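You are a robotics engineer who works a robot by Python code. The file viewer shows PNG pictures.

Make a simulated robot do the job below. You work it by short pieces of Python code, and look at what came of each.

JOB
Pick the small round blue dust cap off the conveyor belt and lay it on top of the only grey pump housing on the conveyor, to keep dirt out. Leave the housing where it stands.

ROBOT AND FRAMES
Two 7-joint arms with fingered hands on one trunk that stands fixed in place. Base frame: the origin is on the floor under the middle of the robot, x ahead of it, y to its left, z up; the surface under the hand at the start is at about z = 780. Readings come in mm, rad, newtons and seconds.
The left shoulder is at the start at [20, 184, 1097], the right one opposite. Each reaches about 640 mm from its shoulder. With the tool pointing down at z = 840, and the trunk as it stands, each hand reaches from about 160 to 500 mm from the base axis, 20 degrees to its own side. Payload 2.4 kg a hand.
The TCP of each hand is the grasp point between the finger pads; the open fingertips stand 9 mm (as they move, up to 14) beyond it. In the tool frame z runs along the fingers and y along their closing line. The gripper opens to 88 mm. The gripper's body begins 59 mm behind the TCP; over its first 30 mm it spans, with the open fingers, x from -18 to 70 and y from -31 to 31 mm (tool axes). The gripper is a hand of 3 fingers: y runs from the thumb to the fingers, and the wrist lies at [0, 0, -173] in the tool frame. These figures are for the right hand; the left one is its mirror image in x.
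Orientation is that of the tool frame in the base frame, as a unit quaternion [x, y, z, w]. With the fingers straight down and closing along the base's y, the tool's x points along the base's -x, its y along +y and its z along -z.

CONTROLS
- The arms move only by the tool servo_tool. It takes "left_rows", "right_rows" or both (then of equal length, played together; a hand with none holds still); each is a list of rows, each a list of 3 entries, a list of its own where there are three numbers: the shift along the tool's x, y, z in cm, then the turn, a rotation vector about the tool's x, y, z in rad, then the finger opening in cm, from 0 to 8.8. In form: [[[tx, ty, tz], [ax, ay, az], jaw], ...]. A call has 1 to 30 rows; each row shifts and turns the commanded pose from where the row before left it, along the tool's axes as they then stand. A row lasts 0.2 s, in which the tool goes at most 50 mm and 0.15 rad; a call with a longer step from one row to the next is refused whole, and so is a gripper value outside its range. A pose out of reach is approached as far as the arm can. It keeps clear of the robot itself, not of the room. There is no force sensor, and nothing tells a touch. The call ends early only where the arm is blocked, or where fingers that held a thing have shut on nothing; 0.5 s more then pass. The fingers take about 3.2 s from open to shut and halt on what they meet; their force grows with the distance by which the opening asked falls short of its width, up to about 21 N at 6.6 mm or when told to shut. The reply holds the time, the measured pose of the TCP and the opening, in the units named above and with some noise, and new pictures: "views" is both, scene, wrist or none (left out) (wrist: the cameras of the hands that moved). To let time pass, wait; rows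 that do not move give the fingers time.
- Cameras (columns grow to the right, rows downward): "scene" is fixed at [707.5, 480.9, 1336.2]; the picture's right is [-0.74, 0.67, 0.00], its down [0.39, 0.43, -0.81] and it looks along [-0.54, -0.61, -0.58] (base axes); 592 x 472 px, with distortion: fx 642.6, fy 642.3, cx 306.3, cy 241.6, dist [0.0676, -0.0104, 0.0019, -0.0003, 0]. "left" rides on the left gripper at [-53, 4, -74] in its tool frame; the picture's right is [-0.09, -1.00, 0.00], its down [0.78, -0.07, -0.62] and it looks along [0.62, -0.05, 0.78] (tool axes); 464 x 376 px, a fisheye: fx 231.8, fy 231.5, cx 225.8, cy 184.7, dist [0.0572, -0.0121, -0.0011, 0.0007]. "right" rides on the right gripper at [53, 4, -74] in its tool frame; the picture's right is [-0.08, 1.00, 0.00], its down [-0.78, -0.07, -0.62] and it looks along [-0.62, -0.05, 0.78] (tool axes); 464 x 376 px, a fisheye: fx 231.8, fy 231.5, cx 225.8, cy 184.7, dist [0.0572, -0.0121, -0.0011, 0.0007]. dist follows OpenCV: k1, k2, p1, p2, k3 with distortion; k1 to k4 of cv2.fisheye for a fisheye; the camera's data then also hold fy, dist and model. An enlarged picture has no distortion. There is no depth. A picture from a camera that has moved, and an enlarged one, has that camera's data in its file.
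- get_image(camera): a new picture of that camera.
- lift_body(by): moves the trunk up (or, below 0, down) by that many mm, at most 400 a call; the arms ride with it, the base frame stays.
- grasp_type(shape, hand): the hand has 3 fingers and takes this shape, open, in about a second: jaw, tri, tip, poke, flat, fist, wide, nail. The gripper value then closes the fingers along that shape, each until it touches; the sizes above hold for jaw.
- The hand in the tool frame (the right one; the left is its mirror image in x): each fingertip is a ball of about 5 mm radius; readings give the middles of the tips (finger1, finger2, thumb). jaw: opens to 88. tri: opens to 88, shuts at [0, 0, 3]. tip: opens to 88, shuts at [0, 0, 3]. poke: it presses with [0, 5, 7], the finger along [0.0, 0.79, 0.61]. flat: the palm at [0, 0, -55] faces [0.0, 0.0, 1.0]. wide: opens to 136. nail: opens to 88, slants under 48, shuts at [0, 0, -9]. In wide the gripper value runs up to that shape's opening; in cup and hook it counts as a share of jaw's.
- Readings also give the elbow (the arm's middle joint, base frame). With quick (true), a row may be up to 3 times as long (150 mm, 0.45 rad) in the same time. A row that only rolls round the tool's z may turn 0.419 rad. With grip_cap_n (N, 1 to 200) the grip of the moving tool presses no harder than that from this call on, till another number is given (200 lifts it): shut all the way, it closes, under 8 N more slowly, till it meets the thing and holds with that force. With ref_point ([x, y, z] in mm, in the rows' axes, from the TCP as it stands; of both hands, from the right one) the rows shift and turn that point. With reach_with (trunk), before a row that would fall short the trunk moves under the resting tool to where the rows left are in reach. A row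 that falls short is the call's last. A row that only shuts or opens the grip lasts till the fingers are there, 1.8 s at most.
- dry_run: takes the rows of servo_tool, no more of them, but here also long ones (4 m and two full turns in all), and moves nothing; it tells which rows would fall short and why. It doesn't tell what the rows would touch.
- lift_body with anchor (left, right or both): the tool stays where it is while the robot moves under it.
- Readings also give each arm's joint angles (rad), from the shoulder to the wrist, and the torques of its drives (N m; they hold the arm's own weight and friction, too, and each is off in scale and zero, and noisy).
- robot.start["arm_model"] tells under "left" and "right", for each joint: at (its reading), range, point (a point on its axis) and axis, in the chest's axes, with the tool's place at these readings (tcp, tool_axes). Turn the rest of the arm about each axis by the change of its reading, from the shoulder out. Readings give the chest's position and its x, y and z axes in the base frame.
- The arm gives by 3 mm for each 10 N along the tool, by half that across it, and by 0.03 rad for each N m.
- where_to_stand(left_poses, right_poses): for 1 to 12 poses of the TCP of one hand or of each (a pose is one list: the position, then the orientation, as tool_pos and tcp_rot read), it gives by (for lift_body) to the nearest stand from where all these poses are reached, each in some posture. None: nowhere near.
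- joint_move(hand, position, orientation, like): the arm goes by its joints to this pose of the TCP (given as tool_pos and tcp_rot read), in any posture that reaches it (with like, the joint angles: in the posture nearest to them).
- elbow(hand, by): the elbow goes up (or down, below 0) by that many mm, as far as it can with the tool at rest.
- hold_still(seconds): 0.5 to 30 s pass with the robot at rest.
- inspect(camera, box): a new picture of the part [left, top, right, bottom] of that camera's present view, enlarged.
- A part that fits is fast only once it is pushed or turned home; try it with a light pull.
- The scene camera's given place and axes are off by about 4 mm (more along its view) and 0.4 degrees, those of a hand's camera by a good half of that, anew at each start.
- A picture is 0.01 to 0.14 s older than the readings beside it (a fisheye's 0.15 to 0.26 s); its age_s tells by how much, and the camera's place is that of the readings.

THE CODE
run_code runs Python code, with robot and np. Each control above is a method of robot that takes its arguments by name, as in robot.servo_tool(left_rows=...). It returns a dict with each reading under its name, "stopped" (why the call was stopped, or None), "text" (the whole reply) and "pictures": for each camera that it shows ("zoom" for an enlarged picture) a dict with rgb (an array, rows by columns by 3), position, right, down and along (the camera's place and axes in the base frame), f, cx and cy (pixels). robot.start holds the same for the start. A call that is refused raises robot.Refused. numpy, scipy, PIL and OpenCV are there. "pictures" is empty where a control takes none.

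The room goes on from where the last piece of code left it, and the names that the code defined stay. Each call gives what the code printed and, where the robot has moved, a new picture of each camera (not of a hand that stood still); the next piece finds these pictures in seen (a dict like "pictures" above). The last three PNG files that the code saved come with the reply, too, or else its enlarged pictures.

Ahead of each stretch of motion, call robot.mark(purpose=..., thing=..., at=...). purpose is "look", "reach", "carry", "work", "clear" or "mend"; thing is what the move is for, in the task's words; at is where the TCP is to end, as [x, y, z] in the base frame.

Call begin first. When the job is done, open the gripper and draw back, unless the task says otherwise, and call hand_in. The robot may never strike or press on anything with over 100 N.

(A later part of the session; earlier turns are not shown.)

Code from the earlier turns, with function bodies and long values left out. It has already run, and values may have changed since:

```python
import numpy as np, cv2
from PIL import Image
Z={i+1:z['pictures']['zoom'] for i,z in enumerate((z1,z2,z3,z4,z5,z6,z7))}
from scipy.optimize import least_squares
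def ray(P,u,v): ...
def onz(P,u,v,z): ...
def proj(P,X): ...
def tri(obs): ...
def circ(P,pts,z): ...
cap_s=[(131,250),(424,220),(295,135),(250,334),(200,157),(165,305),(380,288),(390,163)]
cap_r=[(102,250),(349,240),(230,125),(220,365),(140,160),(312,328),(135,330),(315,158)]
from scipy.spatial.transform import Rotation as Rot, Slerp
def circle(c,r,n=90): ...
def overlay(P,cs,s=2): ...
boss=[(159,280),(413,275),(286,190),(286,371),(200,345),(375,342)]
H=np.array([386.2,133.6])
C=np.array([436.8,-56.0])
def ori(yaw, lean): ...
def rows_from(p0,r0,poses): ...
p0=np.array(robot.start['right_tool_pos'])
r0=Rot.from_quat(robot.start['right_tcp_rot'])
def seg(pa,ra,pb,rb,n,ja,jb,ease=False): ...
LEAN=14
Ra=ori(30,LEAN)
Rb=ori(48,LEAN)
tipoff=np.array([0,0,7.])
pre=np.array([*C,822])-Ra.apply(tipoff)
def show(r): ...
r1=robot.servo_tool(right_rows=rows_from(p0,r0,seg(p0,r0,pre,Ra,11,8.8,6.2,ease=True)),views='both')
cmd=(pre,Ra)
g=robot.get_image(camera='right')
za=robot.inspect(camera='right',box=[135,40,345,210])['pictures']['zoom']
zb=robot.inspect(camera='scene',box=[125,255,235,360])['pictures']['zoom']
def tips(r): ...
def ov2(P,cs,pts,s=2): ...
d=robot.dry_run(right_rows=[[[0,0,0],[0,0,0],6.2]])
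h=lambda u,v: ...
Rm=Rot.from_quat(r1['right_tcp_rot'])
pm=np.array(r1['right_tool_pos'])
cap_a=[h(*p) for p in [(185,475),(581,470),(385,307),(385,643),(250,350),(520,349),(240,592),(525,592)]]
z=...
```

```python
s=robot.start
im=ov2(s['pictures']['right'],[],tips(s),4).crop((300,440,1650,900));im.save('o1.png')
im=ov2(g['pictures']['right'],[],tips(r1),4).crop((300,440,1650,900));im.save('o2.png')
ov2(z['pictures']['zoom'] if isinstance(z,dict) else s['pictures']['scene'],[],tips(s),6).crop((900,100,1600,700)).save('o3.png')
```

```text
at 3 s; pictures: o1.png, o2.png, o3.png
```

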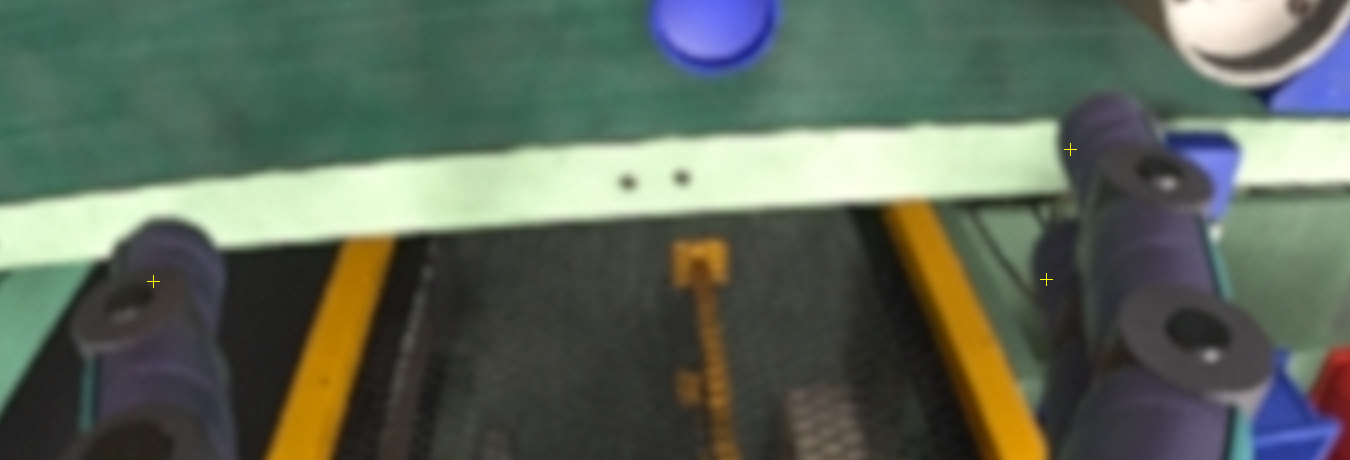

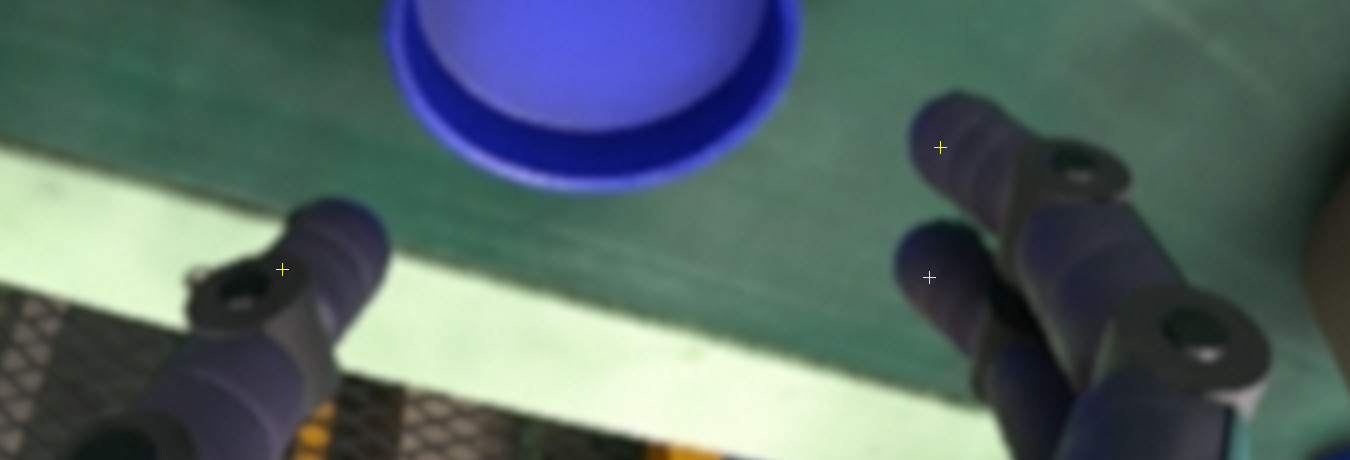

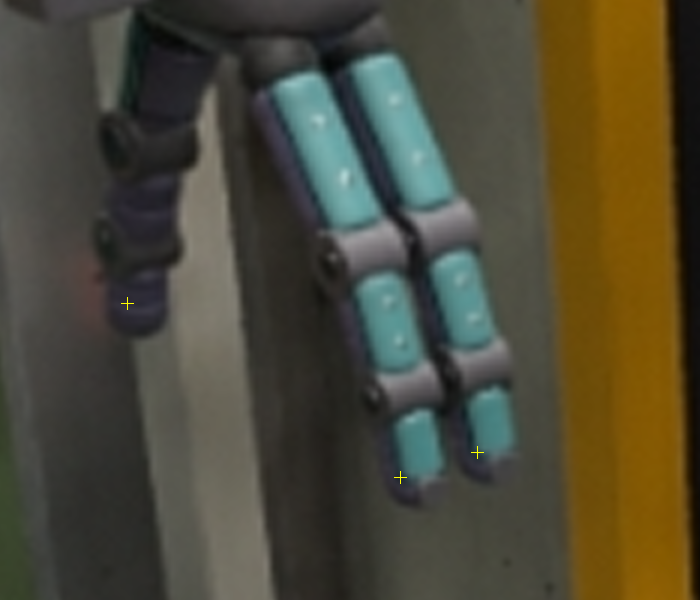

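```python
C=np.array([436.8,-56.7])
tipoff=np.array([-0.8,3.5,5.7])
gp=np.array([*C,788.0])-Ra.apply(tipoff)
robot.mark(purpose='reach',thing='blue dust cap',at=gp.round(1).tolist())
poses=[(p,r,6.8) for p,r,j in seg(cmd[0],Ra,gp,Ra,5,6.8,6.8,ease=True)]
r2=robot.servo_tool(right_rows=rows_from(*cmd,poses),views='both')
cmd=(gp,Ra);show(r2);print(gp)
za=robot.inspect(camera='right',box=[115,90,355,260])['pictures']['zoom']
zb=robot.inspect(camera='scene',box=[130,280,230,365])['pictures']['zoom']
ov2(za,[([*C,792.5],26)],tips(r2)).save('o1.png')
ov2(zb,[([*C,792.5],25.7)],tips(r2)).save('o2.png')
```

```text
None {'t': 3.9, 'right_tool_pos': [436.0, -60.1, 793.2], 'right_tcp_rot': [-0.255, 0.959, 0.03, 0.116], 'right_gripper_width': 66.2, 'right_fingertips': [[7.7, 39.1, 3.8], [-7.8, 38.5, 3.9], [-0.1, -40.3, 2.9]], 'right_joint angles': [1.735, -0.049, 0.415, 1.126, -0.681, -0.49, -1.431], 'chest position': [-0.6, -0.3, 1096.2]}
tips base [[410.9 -29.4 787.6]
 [424.3 -22.5 791.2]
 [456.7 -94.7 790.5]]
[436.68354951 -60.80868461 793.33714812]
at 4 s; pictures: scene, right, o1.png, o2.png
```

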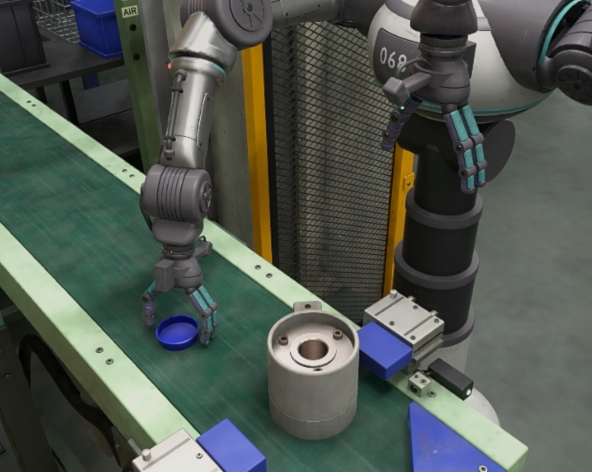

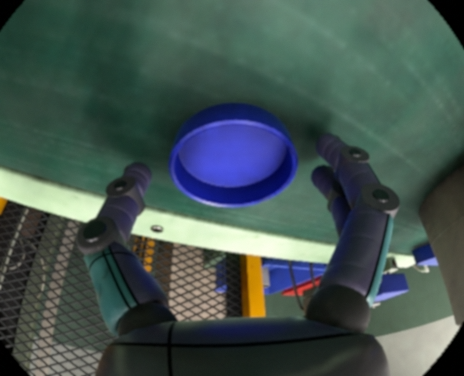

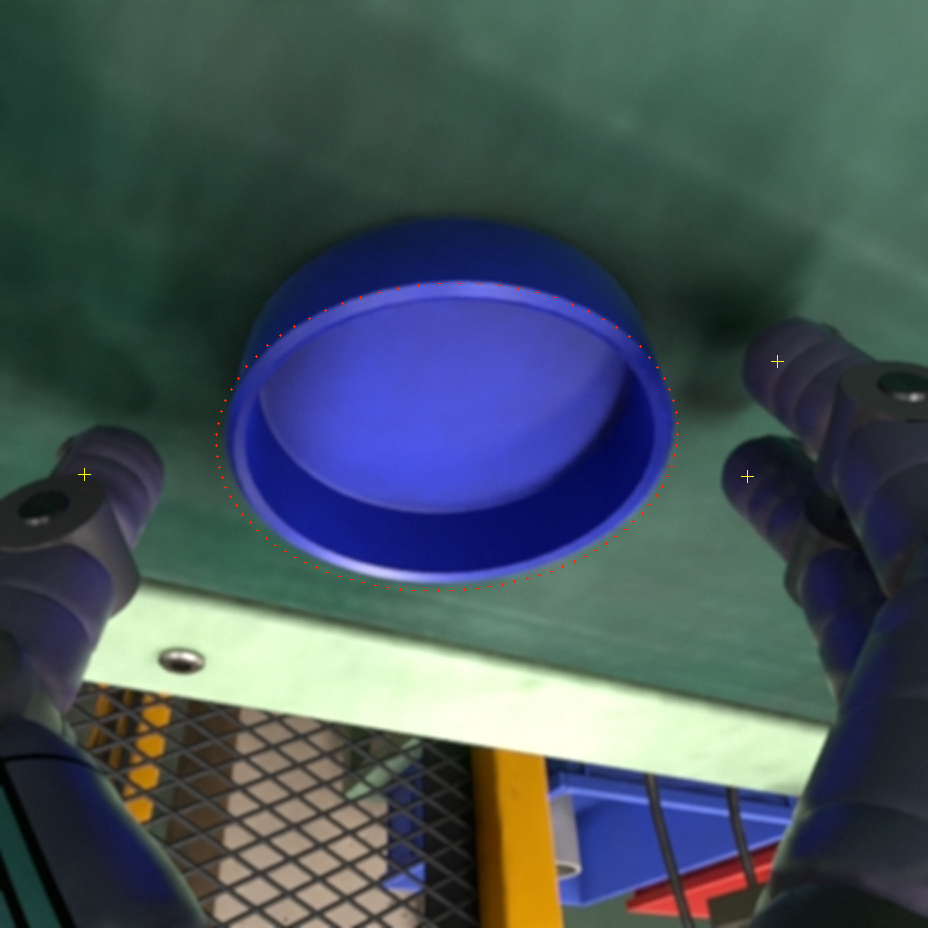

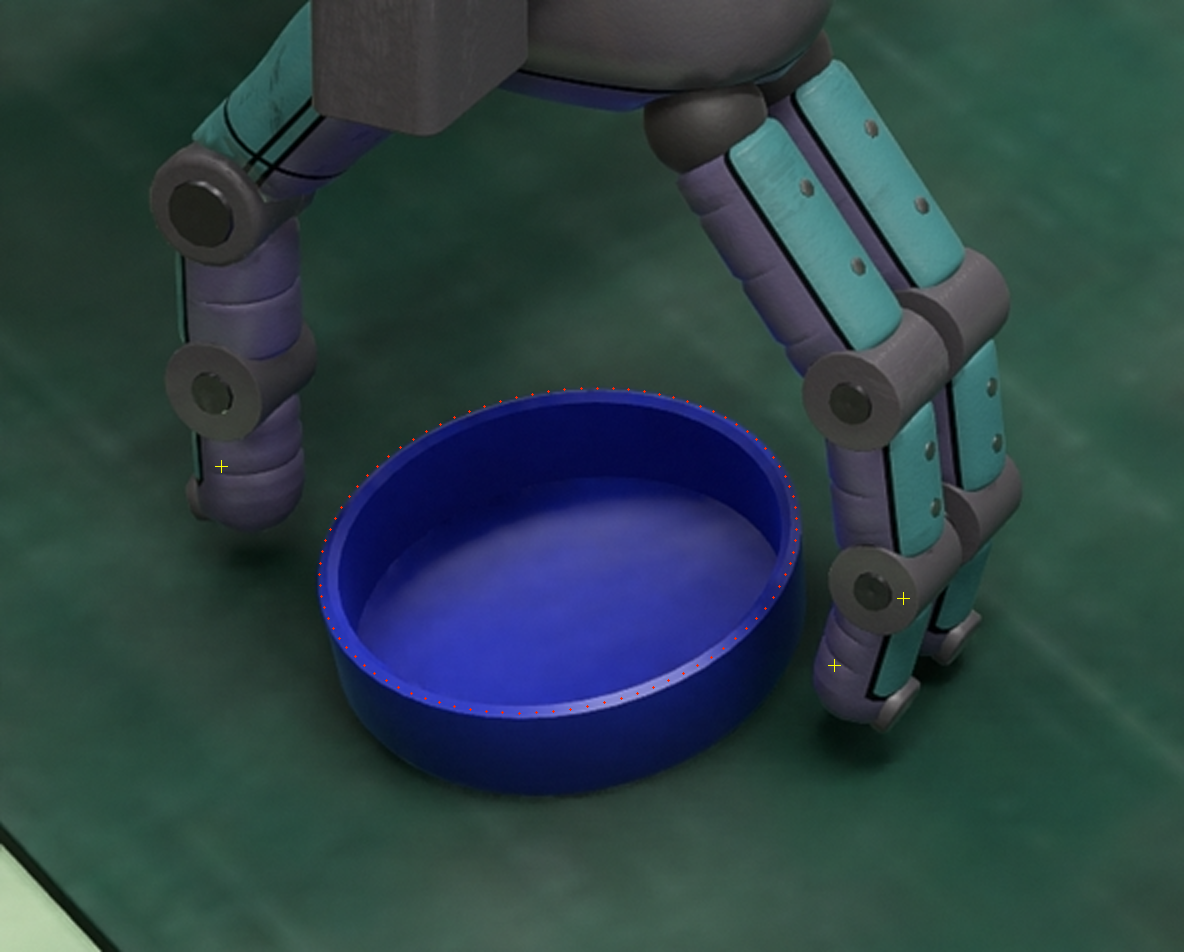

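```python
Rm=Rot.from_quat(r2['right_tcp_rot']);pm=np.array(r2['right_tool_pos'])
for n,a,b in (('thumb',(113,473),(252,482)),('f2',(765,478),(856,682)),('f1',(797,367),(920,618))):
    X,e=tri([(za,*h(*a)),(zb,*h(*b))]);print(n,X.round(1),np.round(e,1),Rm.inv().apply(X-pm).round(1))
for n,a,x in (('thumb',(113,473),0),('f2',(765,478),-8),('f1',(797,367),8)):
    o=Rm.inv().apply(za['position']-pm);dd=Rm.inv().apply(ray(za,*h(*a)));q=o+dd*(x-o[0])/dd[0];print(n,q.round(1),(pm+Rm.apply(q)).round(1))
cap_a=[h(*p) for p in [(226,440),(674,425),(460,280),(440,584),(300,325),(600,319),(290,540),(600,540)]]
cap_b=[h(*p) for p in [(318,582),(801,525),(590,389),(520,719),(400,445),(740,436),(400,694),(720,657)]]
for z in (790,791,792,793): print(z,circ(za,cap_a,z),circ(zb,cap_b,z))
za_grasp=za
```

```text
thumb [455.3 -91.4 790. ] [0.4 0.4] [ -0.4 -36.7   3.5]
f2 [423.9 -19.5 790.6] [0.2 0.2] [-8.8 41.3  4.7]
f1 [411.  -26.2 787. ] [0. 0.] [ 6.2 41.8  4.8]
thumb [  0.  -36.7   2.6] [454.8 -91.6 790.7]
f2 [-8.  40.6  3.6] [423.4 -20.6 791.5]
f1 [ 8.  40.3  1.7] [409.6 -28.8 789.6]
790 (array([438.2, -55.4,  26.1]), np.float64(0.4)) (array([436. , -58.8,  26.1]), np.float64(0.74))
791 (array([437.2, -56. ,  25.7]), np.float64(0.39)) (array([436.5, -57.8,  26. ]), np.float64(0.74))
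792 (array([436.2, -56.6,  25.2]), np.float64(0.38)) (array([437. , -56.8,  26. ]), np.float64(0.74))
793 (array([435.2, -57.1,  24.8]), np.float64(0.38)) (array([437.5, -55.9,  25.9]), np.float64(0.74))
at 4 s; pictures: none, as the robot has not moved
```

```python
gp2=gp+np.array([0,0,-2.2])
robot.mark(purpose='reach',thing='blue dust cap',at=gp2.round(1).tolist())
r3=robot.servo_tool(right_rows=rows_from(*cmd,[(gp2,Ra,6.2),(gp2,Ra,0)]),grip_cap_n=8,views='both')
cmd=(gp2,Ra);show(r3)
za=robot.inspect(camera='right',box=[115,90,355,260])['pictures']['zoom']
zb=robot.inspect(camera='scene',box=[130,280,230,365])['pictures']['zoom']
ov2(za,[([*C,791.5],25.7)],tips(r3)).save('o1.png')
ov2(zb,[([*C,791.5],25.7)],tips(r3)).save('o2.png')
```

```text
None {'t': 8.4, 'right_tool_pos': [436.3, -61.1, 790.4], 'right_tcp_rot': [-0.255, 0.959, 0.031, 0.115], 'right_gripper_width': 44.8, 'right_fingertips': [[8.7, 26.1, 3.3], [-8.1, 26.5, 2.3], [0.2, -30.0, 3.1]], 'right_joint angles': [1.728, -0.049, 0.417, 1.117, -0.679, -0.492, -1.435], 'chest position': [-0.8, -0.2, 1096.2]}
tips base [[416.7 -42.3 785.2]
 [430.4 -33.9 790.1]
 [451.7 -86.9 787.3]]
at 8 s; pictures: scene, right, o1.png, o2.png
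```

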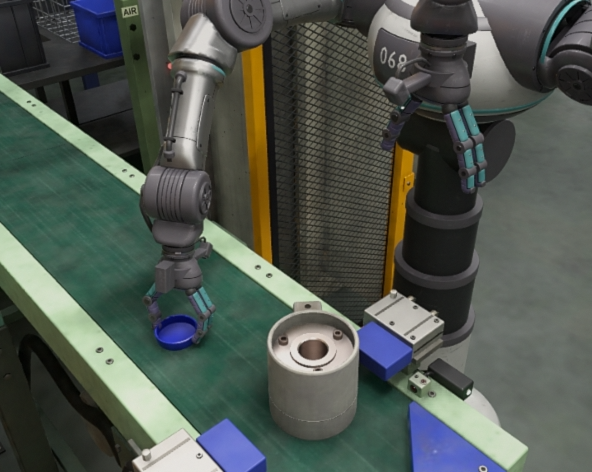

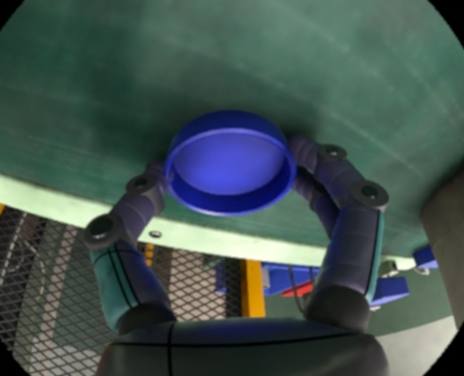

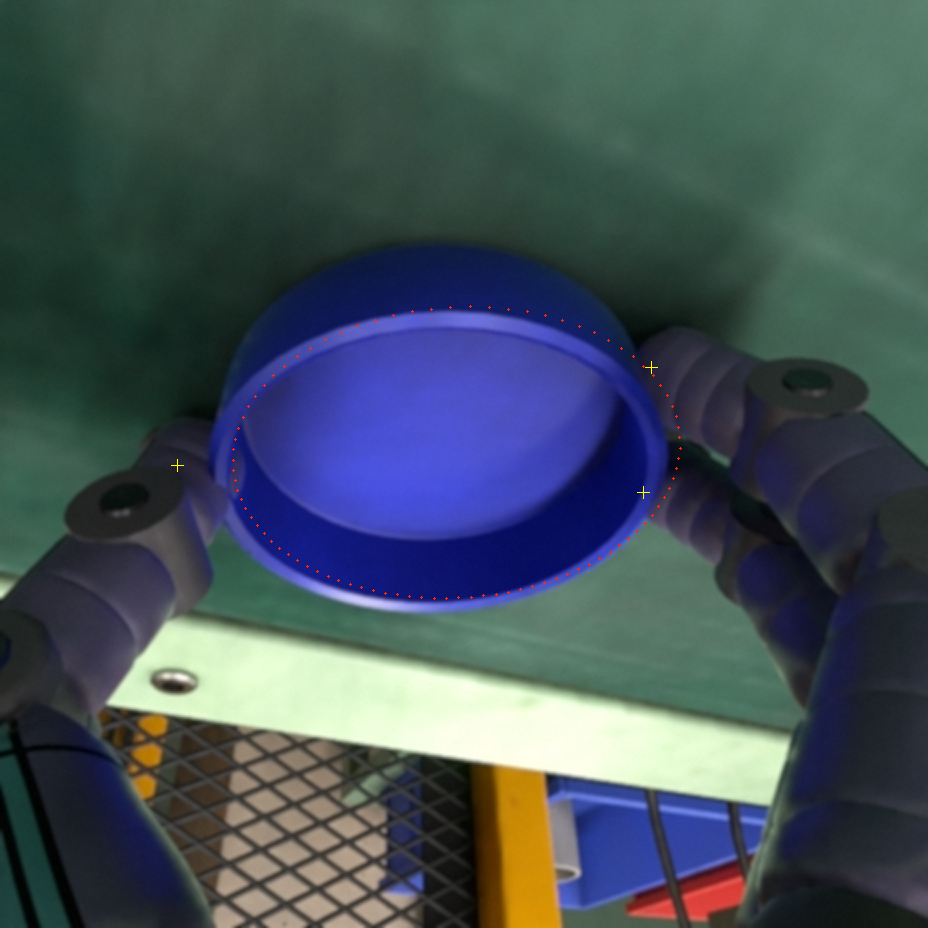

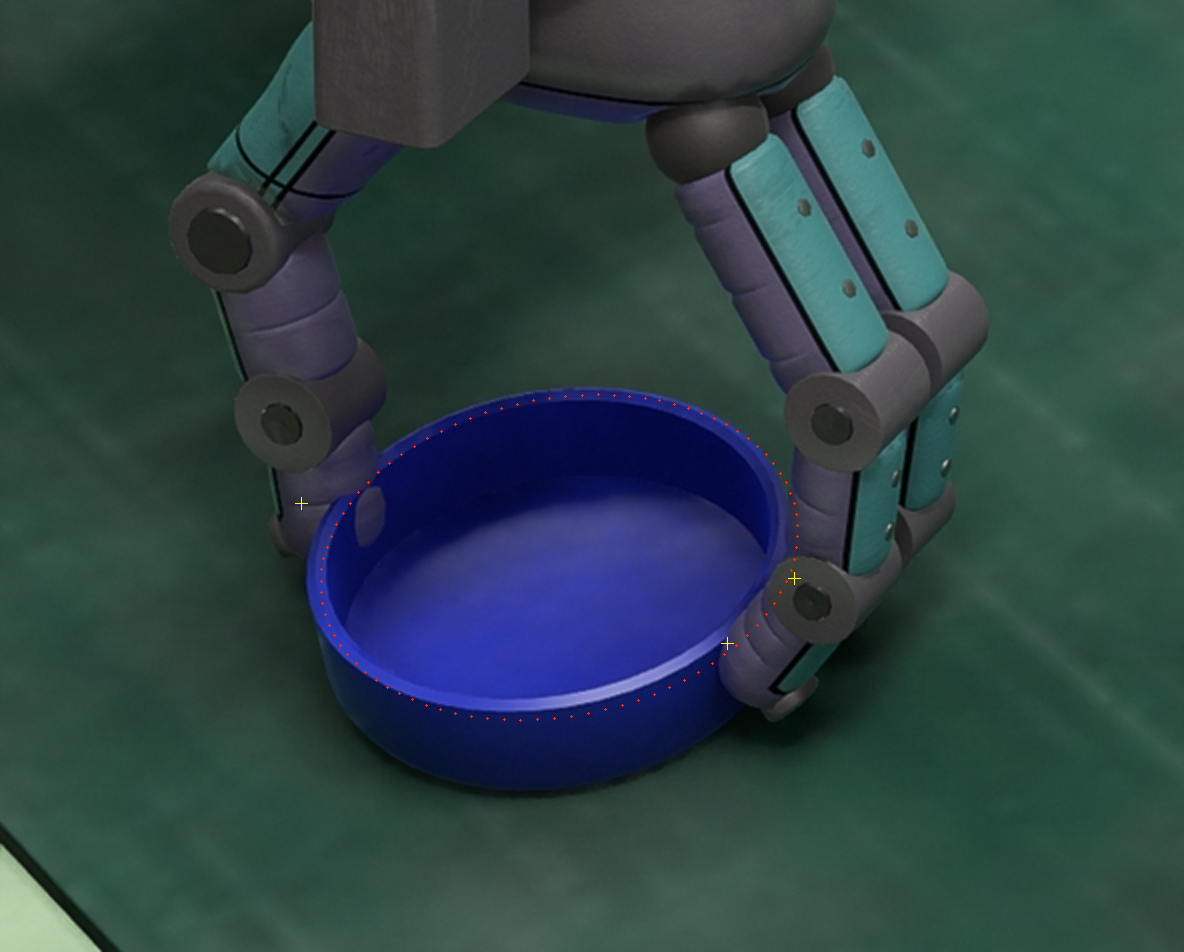

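```python
capT=Ra.inv().apply(np.array([437.6,-58.6,779.5])-gp2)  # middle of the cap's underside, tool frame
print(capT)
hov=np.array([*H,890.0])-Rb.apply(capT)
B=[gp2,gp2+[0,0,115],np.array([420,0,925.]),hov]
def bez(B,s): return (1-s)**3*B[0]+3*(1-s)**2*s*B[1]+3*(1-s)*s*s*B[2]+s**3*B[3]
S=Slerp([0,1],Rot.concatenate([Ra,Rb]));n=16;poses=[]
for i in range(1,n+1):
    t=i/n;s_=t*t*(3-2*t);poses.append((bez(B,s_),S(s_),0))
print(np.array([p for p,_,_ in poses]).round(0).tolist())
rows=rows_from(*cmd,poses)
d=robot.dry_run(right_rows=rows);print(d['text'])
if d['text'].startswith('every'):
    robot.mark(purpose='carry',thing='blue dust cap',at=hov.round(1).tolist())
    r4=robot.servo_tool(right_rows=rows,views='both');cmd=(hov,Rb);show(r4);print(hov)
    za=robot.inspect(camera='right',box=[115,40,355,260])['pictures']['zoom']
    zb=robot.inspect(camera='scene',box=[255,280,375,390])['pictures']['zoom']
    cs=[([*H,877.5],41.5),([*H,877],46.3),([*H,902.2],25.7)]
    ov2(za,cs,tips(r4)).save('o1.png');ov2(zb,cs,tips(r4)).save('o2.png')
```

```text
[ 0.97364828  1.45455173 11.75064568]
[[437.0, -61.0, 795.0], [437.0, -60.0, 805.0], [436.0, -59.0, 821.0], [435.0, -56.0, 838.0], [434.0, -51.0, 856.0], [432.0, -42.0, 873.0], [428.0, -30.0, 887.0], [424.0, -14.0, 898.0], [419.0, 5.0, 906.0], [413.0, 28.0, 909.0], [407.0, 51.0, 910.0], [401.0, 75.0, 909.0], [395.0, 97.0, 907.0], [390.0, 115.0, 904.0], [387.0, 127.0, 902.0], [386.0, 131.0, 902.0]]
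every row is in reach
right fingertips at the last pose, as now bent (base frame): [[362.0, 144.0, 896.0], [371.0, 156.0, 900.0], [409.0, 112.0, 898.0]]
None {'t': 12.0, 'right_tool_pos': [386.2, 131.5, 901.5], 'right_tcp_rot': [-0.403, 0.907, 0.048, 0.112], 'right_gripper_width': 44.7, 'right_fingertips': [[8.3, 25.1, 3.2], [-8.1, 26.5, 2.3], [-0.4, -31.3, 2.2]], 'right_joint angles': [1.808, -0.407, 0.904, 0.826, -0.911, -0.976, -1.361], 'chest position': [-0.6, -0.2, 1096.1]}
tips base [[362.7 142.9 896.3]
 [372.2 155.5 901.1]
 [410.  111.2 899.6]]
[386.01092487 131.21621734 901.63714812]
at 12 s; pictures: scene, right, o1.png, o2.png
```

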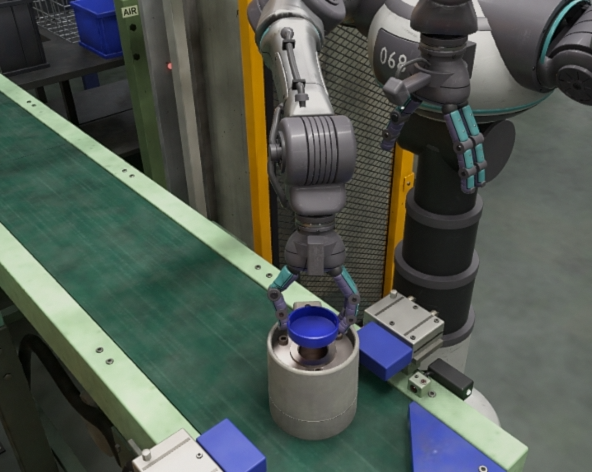

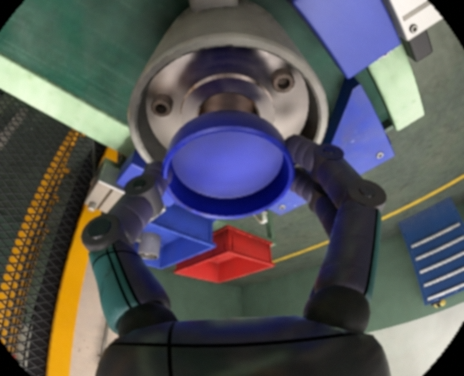

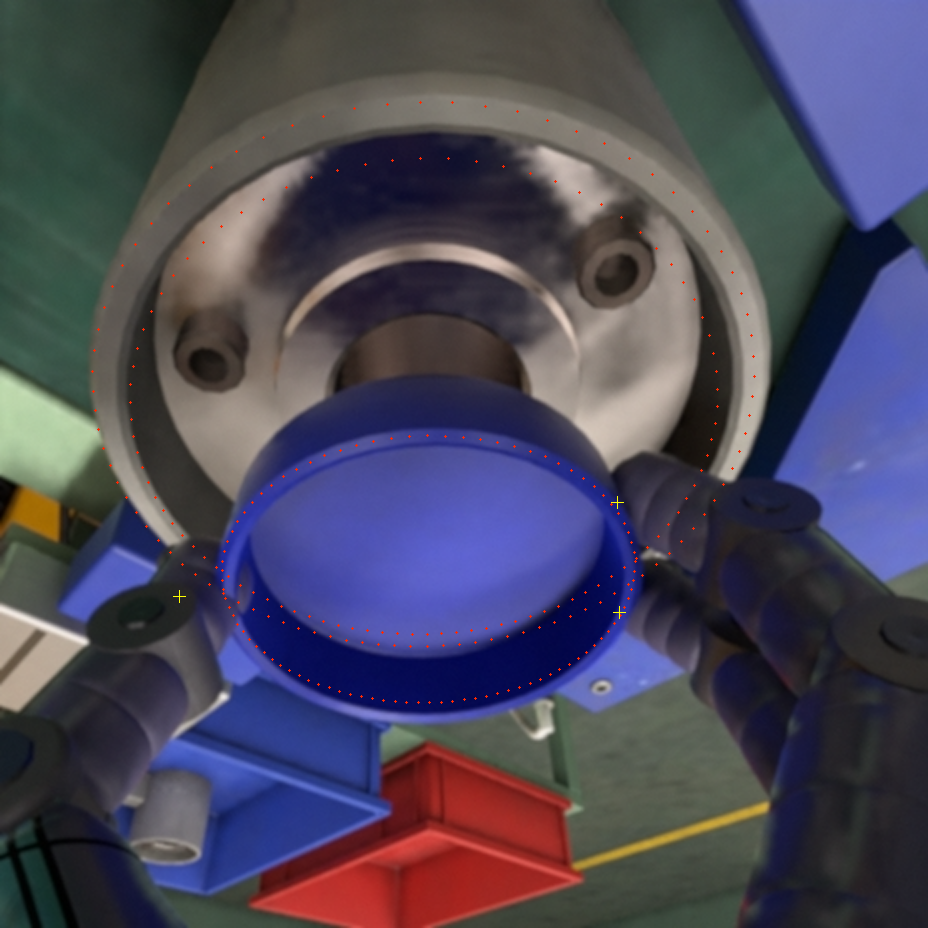

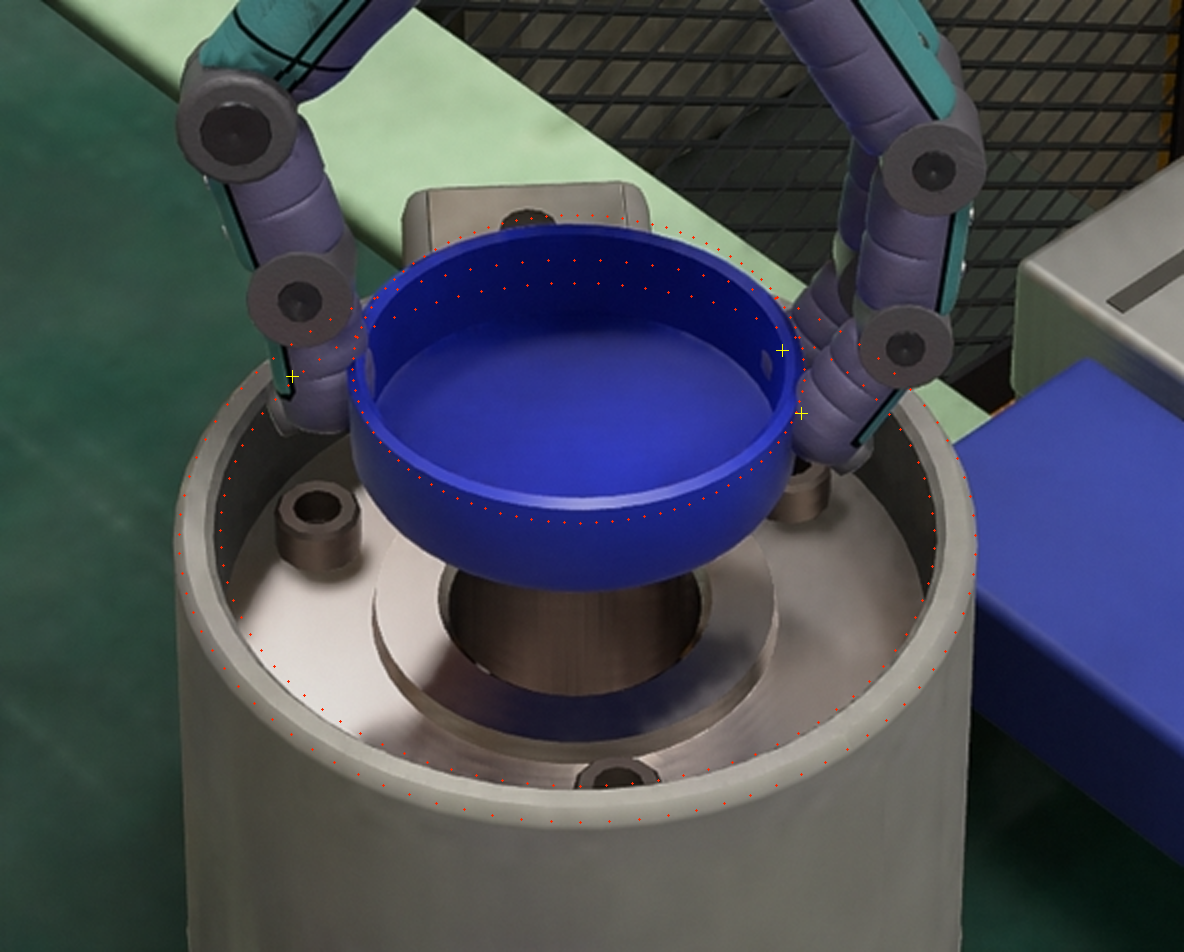

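```python
def fit3d(obs,c0,r0,tilt=True):
    def res(p):
        c=p[:3];n=np.array([p[4],p[5],1.]) if tilt else np.array([0,0,1.]);n/=np.linalg.norm(n);out=[]
        for P,pts in obs:
            for u,v in pts:
                d=ray(P,u,v);X=P['position']+d*((c-P['position'])@n)/(d@n);out.append(np.linalg.norm(X-c)-p[3])
        return np.array(out+[1e-3*p[4],1e-3*p[5]])
    r=least_squares(res,[*c0,r0,0,0]);return r.x.round(3),np.abs(r.fun).max().round(2)
Hh=lambda L:[h(*p) for p in L]
ca=Hh([(218,575),(639,570),(430,428),(430,723),(300,463),(560,460),(280,678),(580,677)])
cb=Hh([(352,370),(802,370),(577,224),(577,510),(420,264),(730,259),(420,470),(735,470)])
print('cap',fit3d([(za,ca),(zb,cb)],[*H,902],25.7))
print('A',tri([(za,*h(208,363)),(zb,*h(317,507))]),'B',tri([(za,*h(617,271)),(Z[6],421,190)]))
ia=Hh([(128,390),(733,380),(430,131),(240,190),(620,183),(160,505),(705,478)])
ib=Hh([(215,535),(945,535),(575,788),(300,698),(850,703),(260,410),(910,420)])
print('inner rim',fit3d([(za,ia),(zb,ib),(Z[6],[(285,79)])],[*H,877],42,False))
ba=Hh([(278,385),(582,375),(430,259),(320,300),(540,298)])
print('boss',fit3d([(za,ba),(Z[6],boss)],[*H,865],23.5,False))
print('cap at grasp')
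```

```text
cap (array([ 3.86608e+02,  1.33922e+02,  9.03083e+02,  2.60870e+01,
       -4.40000e-02, -7.00000e-02]), np.float64(0.65))
A (array([399.86981475, 103.00668831, 866.56754835]), [np.float64(0.3486243105739856), np.float64(0.3486243105739157)]) B (array([351.70033335, 135.0334901 , 866.970787  ]), [np.float64(0.6407034389251263), np.float64(0.640703438925072)])
inner rim (array([385.074, 133.14 , 876.676,  42.424,   0.   ,   0.   ]), np.float64(0.98))
boss (array([385.035, 133.134, 864.408,  23.585,   0.   ,   0.   ]), np.float64(0.8))
cap at grasp
at 12 s; pictures: none, as the robot has not moved
```

```python
H=np.array([385.05,133.15])
nrm=np.array([-0.044,-0.07,1]);nrm/=np.linalg.norm(nrm)
under=np.array([386.6,133.9,903.1])-12.2*nrm
capT=Rb.inv().apply(under-hov)
best=None
for lean in (13,12.5,12,11.5,11,10.5):
    Rc=ori(48,lean);pp=np.array([*H,864.8])-Rc.apply(capT)
    poses=[(hov*.5+np.array([*pp[:2],hov[2]])*.5+[0,0,-4],ori(48,(14+lean)/2),0)]+[(pp+[0,0,dz],Rc,0) for dz in (15,9,4.5,1.5,0)]
    t=robot.dry_run(right_rows=rows_from(*cmd,poses))['text'].split('\n')[0];print(lean,pp.round(1),t[:90])
    if t.startswith('every') and lean>=12: best=(lean,Rc,pp,poses)
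lean,Rc,pp,poses=best
robot.mark(purpose='carry',thing='blue dust cap',at=pp.round(1).tolist())
r5=robot.servo_tool(right_rows=rows_from(*cmd,poses),views='both');cmd=(pp,Rc);show(r5);print(lean,pp)
za=robot.inspect(camera='right',box=[115,40,355,260])['pictures']['zoom']
zb=robot.inspect(camera='scene',box=[255,280,375,390])['pictures']['zoom']
cs=[([*H,876.7],42.4),([*H,876.6],26),([*H,864.4],25.4)]
ov2(za,cs,tips(r5)).save('o1.png');ov2(zb,cs,tips(r5)).save('o2.png')
```

```text
13 [384.1 129.8 875.6] every row is in reach
12.5 [384.1 129.8 875.6] every row is in reach
12 [384.2 129.9 875.6] every row is in reach
11.5 [384.2 130.  875.6] every row is in reach
11 [384.3 130.  875.7] every row is in reach
10.5 [384.4 130.1 875.7] every row is in reach
None {'t': 13.3, 'right_tool_pos': [384.3, 131.7, 876.9], 'right_tcp_rot': [-0.405, 0.908, 0.043, 0.098], 'right_gripper_width': 44.7, 'right_fingertips': [[8.3, 25.1, 3.2], [-7.7, 26.8, 4.4], [0.1, -30.0, 1.4]], 'right_joint angles': [1.681, -0.414, 0.969, 0.747, -1.049, -1.023, -1.358], 'chest position': [-0.6, -0.3, 1096.6]}
tips base [[360.7 142.9 872. ]
 [370.  155.9 874.2]
 [406.8 111.8 875.5]]
12 [384.17709617 129.89404718 875.60707319]
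at 13 s; pictures: scene, right, o1.png, o2.png
```

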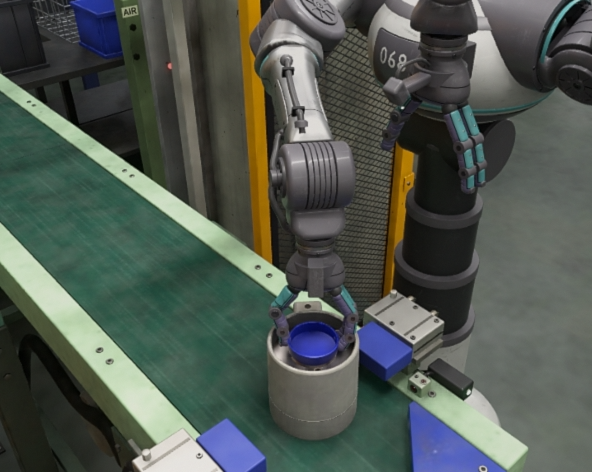

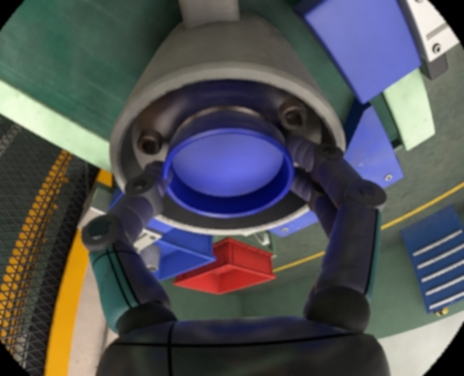

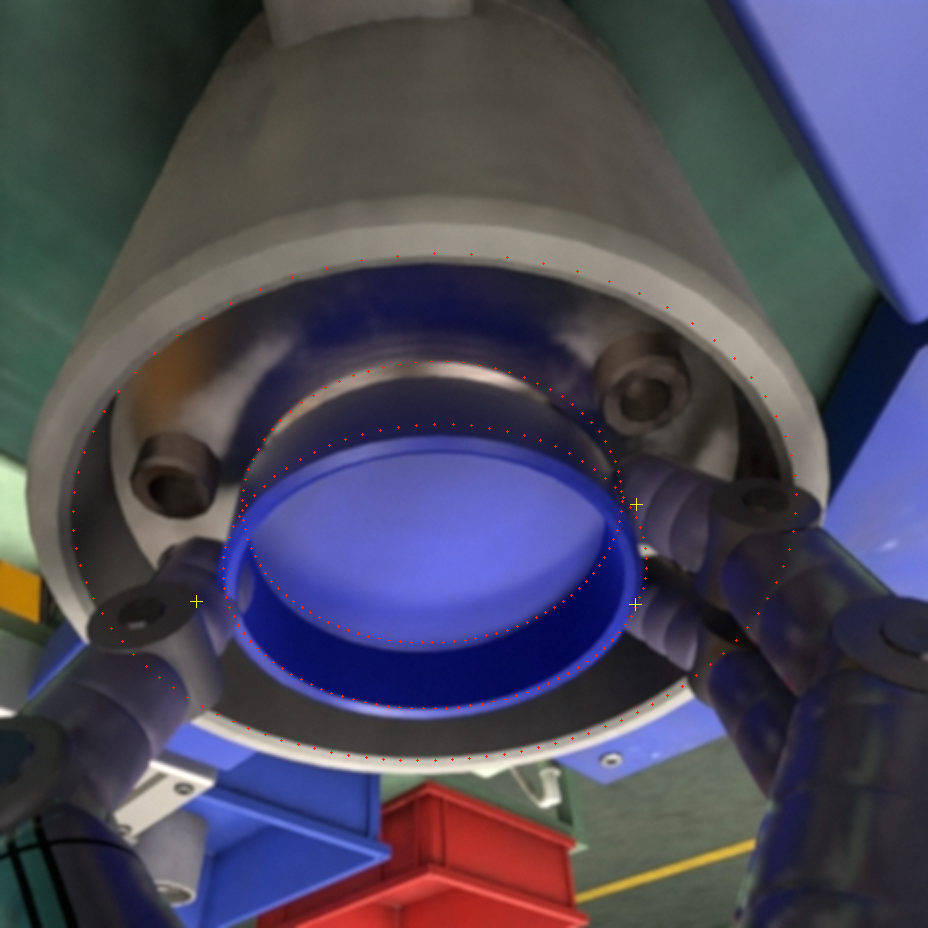

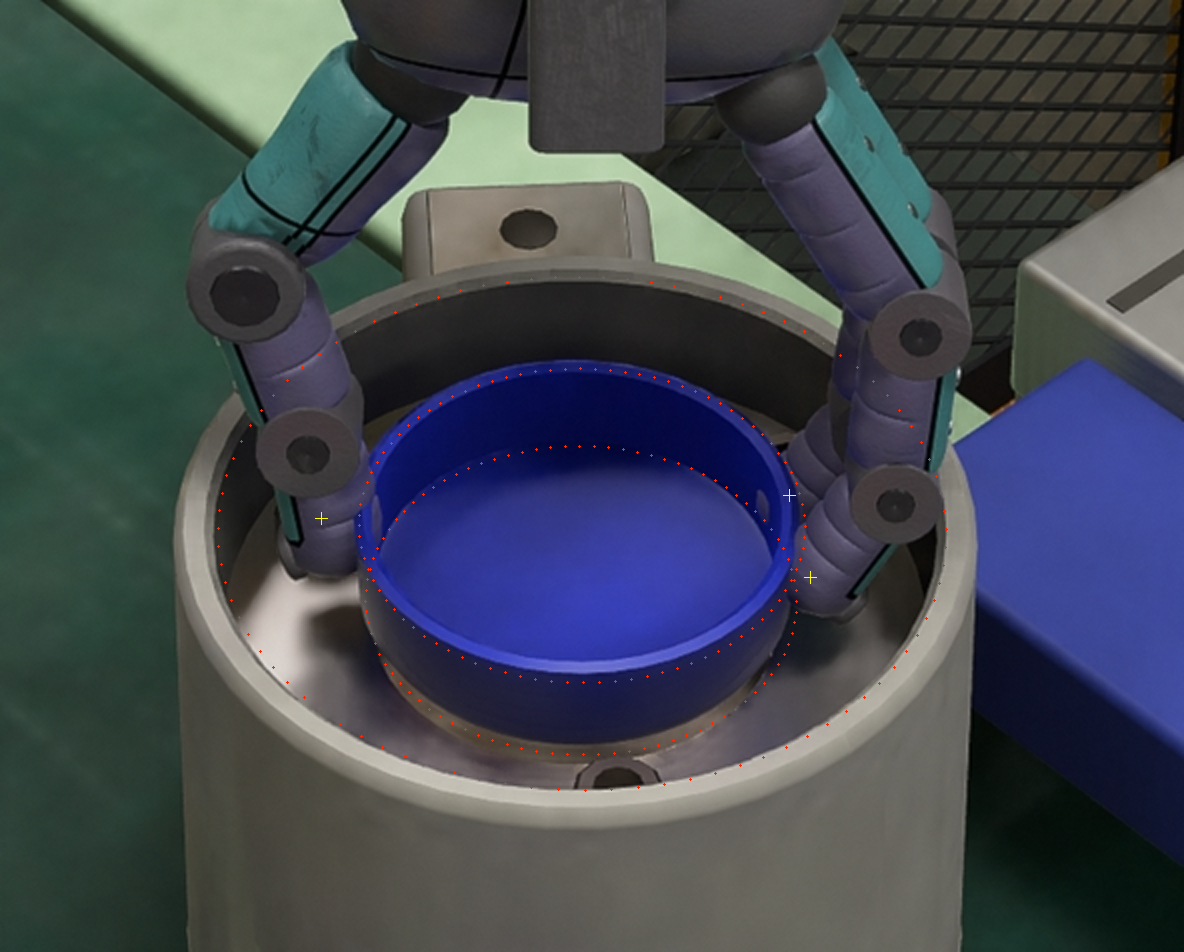

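```python
ca=Hh([(219,575),(642,572),(432,436),(430,719),(300,469),(560,465),(280,673),(580,675)])
cb=Hh([(357,518),(797,515),(577,360),(577,674),(420,405),(730,401),(420,628),(735,628)])
print('cap',fit3d([(za,ca),(zb,cb)],[*H,877],25.7))
robot.mark(purpose='clear',thing='blue dust cap',at=pp.round(1).tolist())
r6=robot.servo_tool(right_rows=[[[0,0,0],[0,0,0],5.5]],views='both');show(r6)
za=robot.inspect(camera='right',box=[115,40,355,260])['pictures']['zoom']
zb=robot.inspect(camera='scene',box=[255,280,375,390])['pictures']['zoom']
ov2(za,cs,tips(r6)).save('o1.png');ov2(zb,cs,tips(r6)).save('o2.png')
```

```text
cap (array([ 3.85534e+02,  1.32871e+02,  8.78156e+02,  2.58430e+01,
        1.40000e-02, -1.10000e-02]), np.float64(0.6))
None {'t': 15.2, 'right_tool_pos': [385.3, 129.6, 874.9], 'right_tcp_rot': [-0.405, 0.908, 0.043, 0.098], 'right_gripper_width': 52.0, 'right_fingertips': [[8.7, 27.2, 2.3], [-7.5, 32.1, 3.9], [0.0, -33.8, 2.2]], 'right_joint angles': [1.677, -0.415, 0.969, 0.738, -1.049, -1.026, -1.365], 'chest position': [-0.3, -0.6, 1096.5]}
tips base [[359.7 141.8 870.8]
 [366.9 157.1 872.6]
 [410.8 107.4 872.8]]
at 15 s; pictures: scene, right, o1.png, o2.png
```

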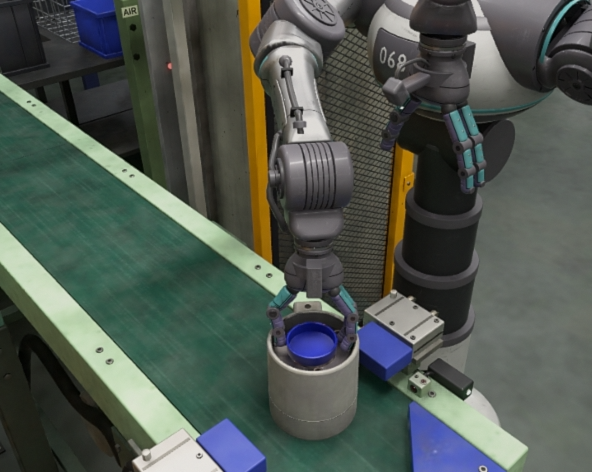

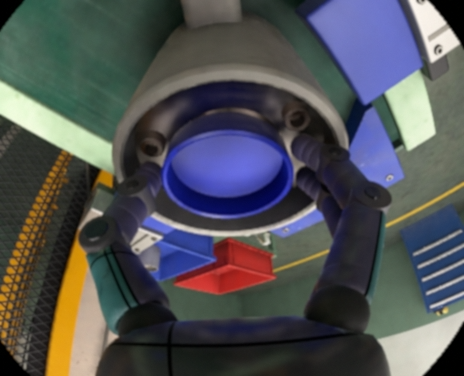

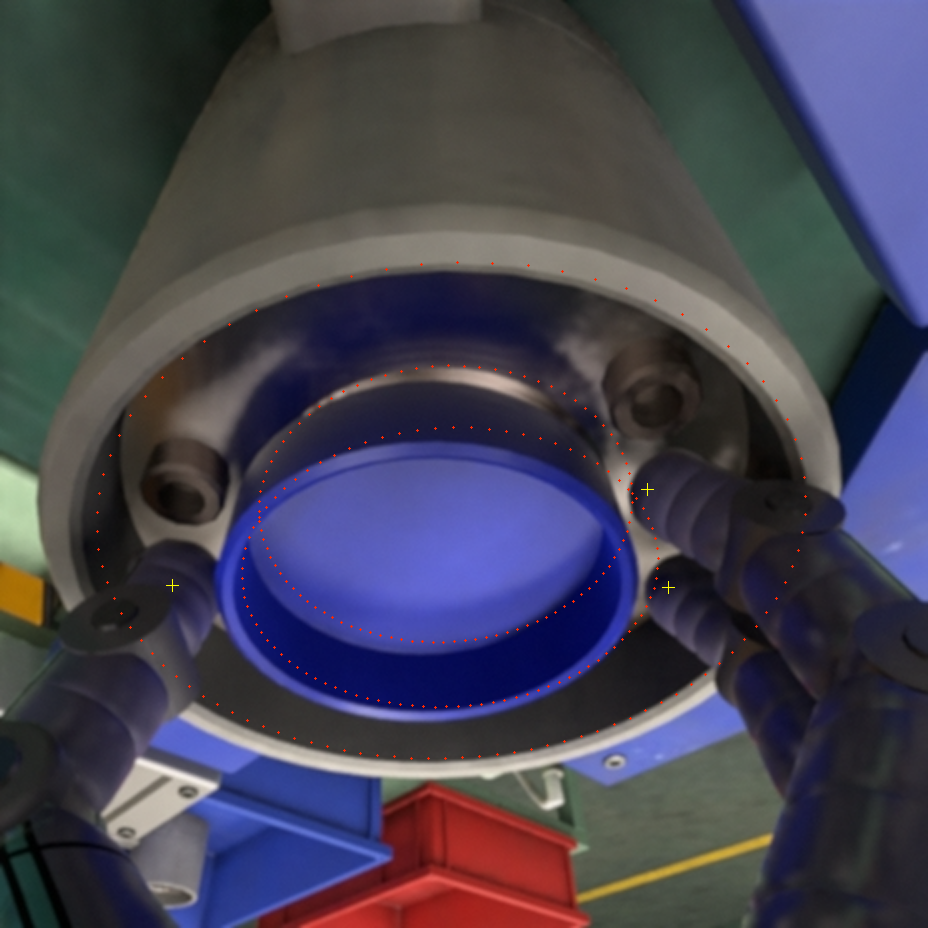

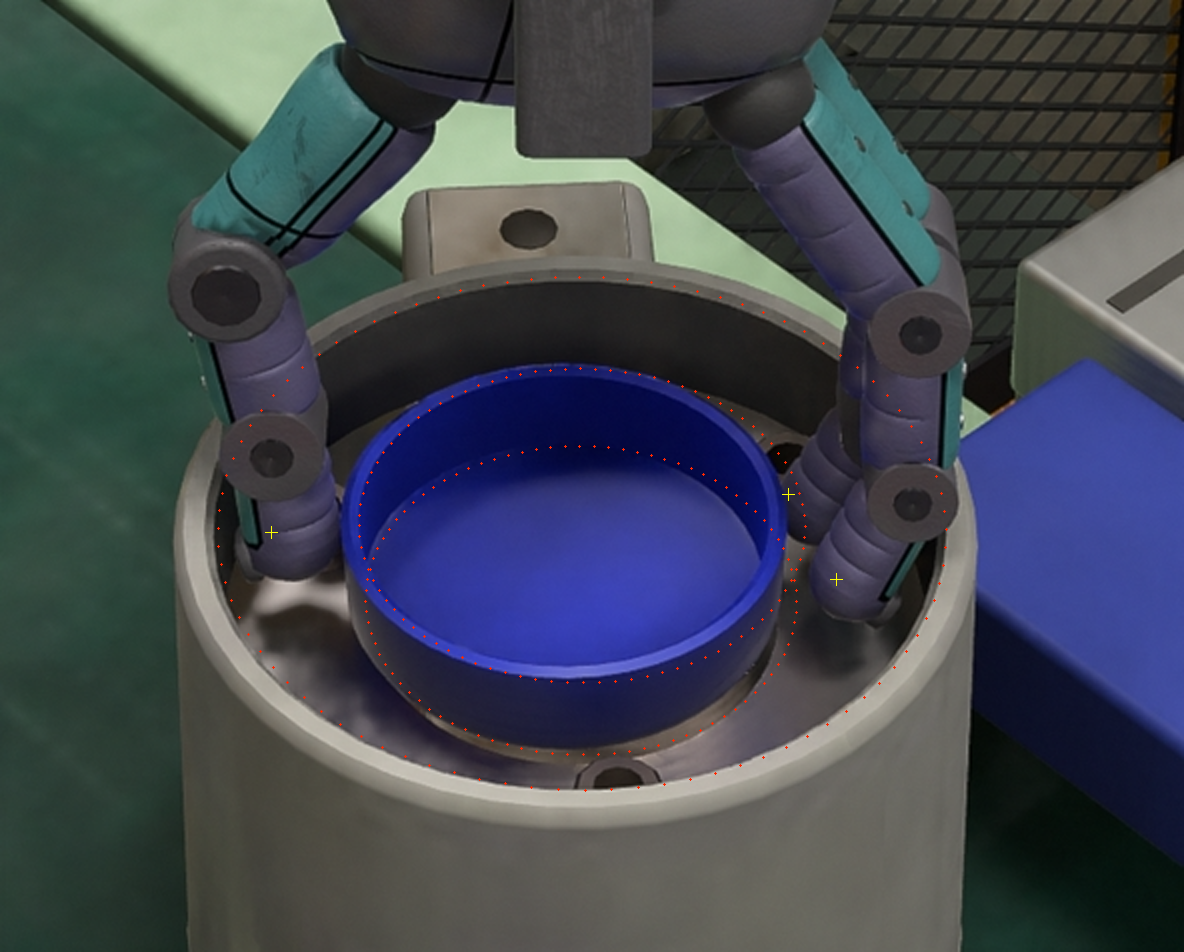

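```python
end=np.array([375,20,975.]);Re=ori(30,12)
up=pp+[0,0,22]
poses=[(pp+[0,0,4],Rc,5.5),(pp+[0,0,12],Rc,5.5),(up,Rc,5.5)]
B=[up,up+[0,0,30],np.array([380,80,960.]),end];S=Slerp([0,1],Rot.concatenate([Rc,Re]));n=8
for i in range(1,n+1):
    t=i/n;s_=np.sin(t*np.pi/2)*.6+.4*(t*t*(3-2*t));poses.append((bez(B,s_),S(s_),5.5+3.3*(i-1)/(n-1)))
rows=rows_from(*cmd,poses)
d=robot.dry_run(right_rows=rows);print(d['text'])
if d['text'].startswith('every'):
    robot.mark(purpose='clear',thing='blue dust cap',at=end.tolist())
    r7=robot.servo_tool(right_rows=rows,views='both');cmd=(end,Re);show(r7)
    zb=robot.inspect(camera='scene',box=[265,298,365,385])['pictures']['zoom']
    u,v=proj(r7['pictures']['right'],[[*H,870]])[0]
    za=robot.inspect(camera='right',box=[int(max(0,u-70)),int(max(0,v-70)),int(min(463,u+70)),int(v+70)])['pictures']['zoom']
    Image.fromarray(np.hstack([Z[6]['rgb'],zb['rgb']])).save('o1.png');Image.fromarray(za['rgb']).save('o2.png')
```

```text
every row is in reach
right fingertips at the last pose, as now bent (base frame): [[355.0, 41.0, 970.0], [367.0, 53.0, 972.0], [392.0, -9.0, 973.0]]
None {'t': 17.9, 'right_tool_pos': [374.1, 20.3, 973.3], 'right_tcp_rot': [-0.258, 0.961, 0.025, 0.101], 'right_gripper_width': 87.4, 'right_fingertips': [[7.9, 49.2, 3.2], [-8.0, 48.4, 2.1], [0.0, -49.9, 3.3]], 'right_joint angles': [2.114, 0.072, 1.023, 1.471, -1.073, -1.033, -0.913], 'chest position': [-0.6, -0.3, 1096.1]}
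tips base [[343.4  59.3 968.3]
 [357.   66.3 972.7]
 [399.7 -22.6 970.3]]
at 18 s; pictures: scene, right, o1.png, o2.png
```

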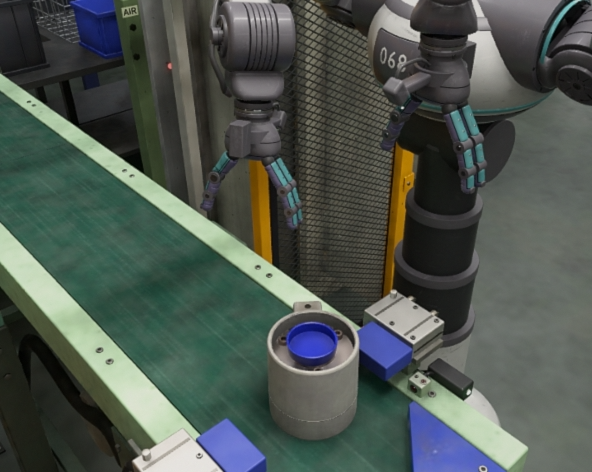

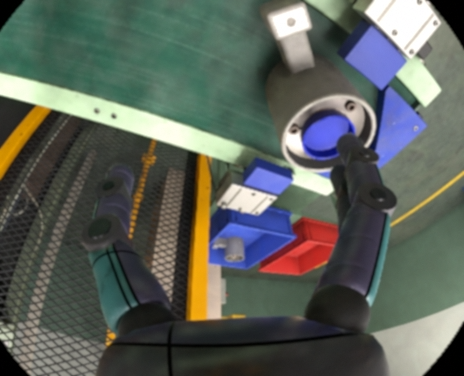

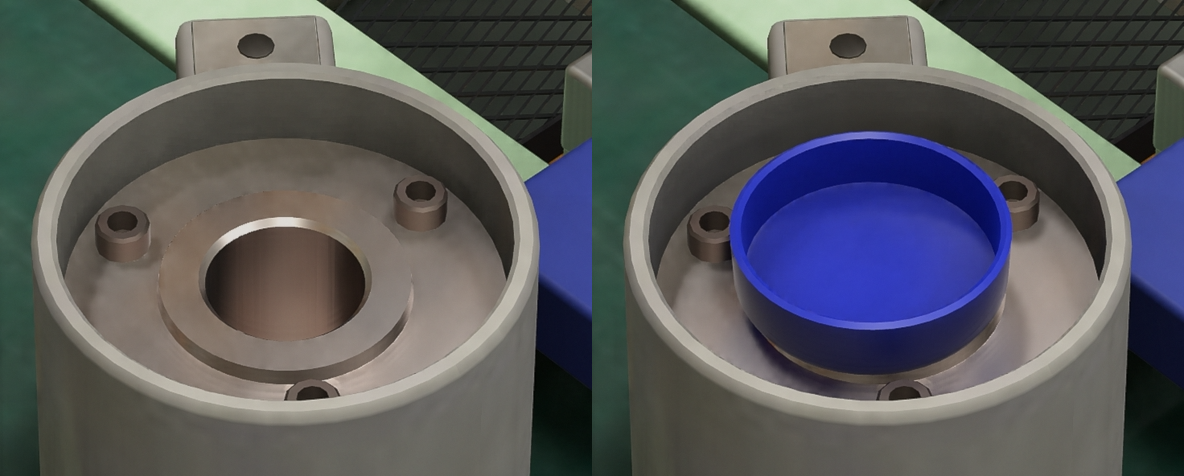

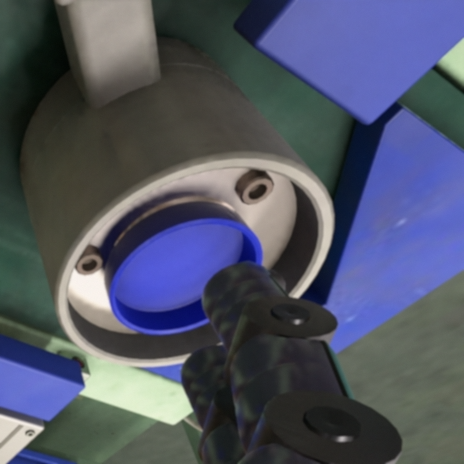

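Request:
hand_in()

```text
Handed in.
```

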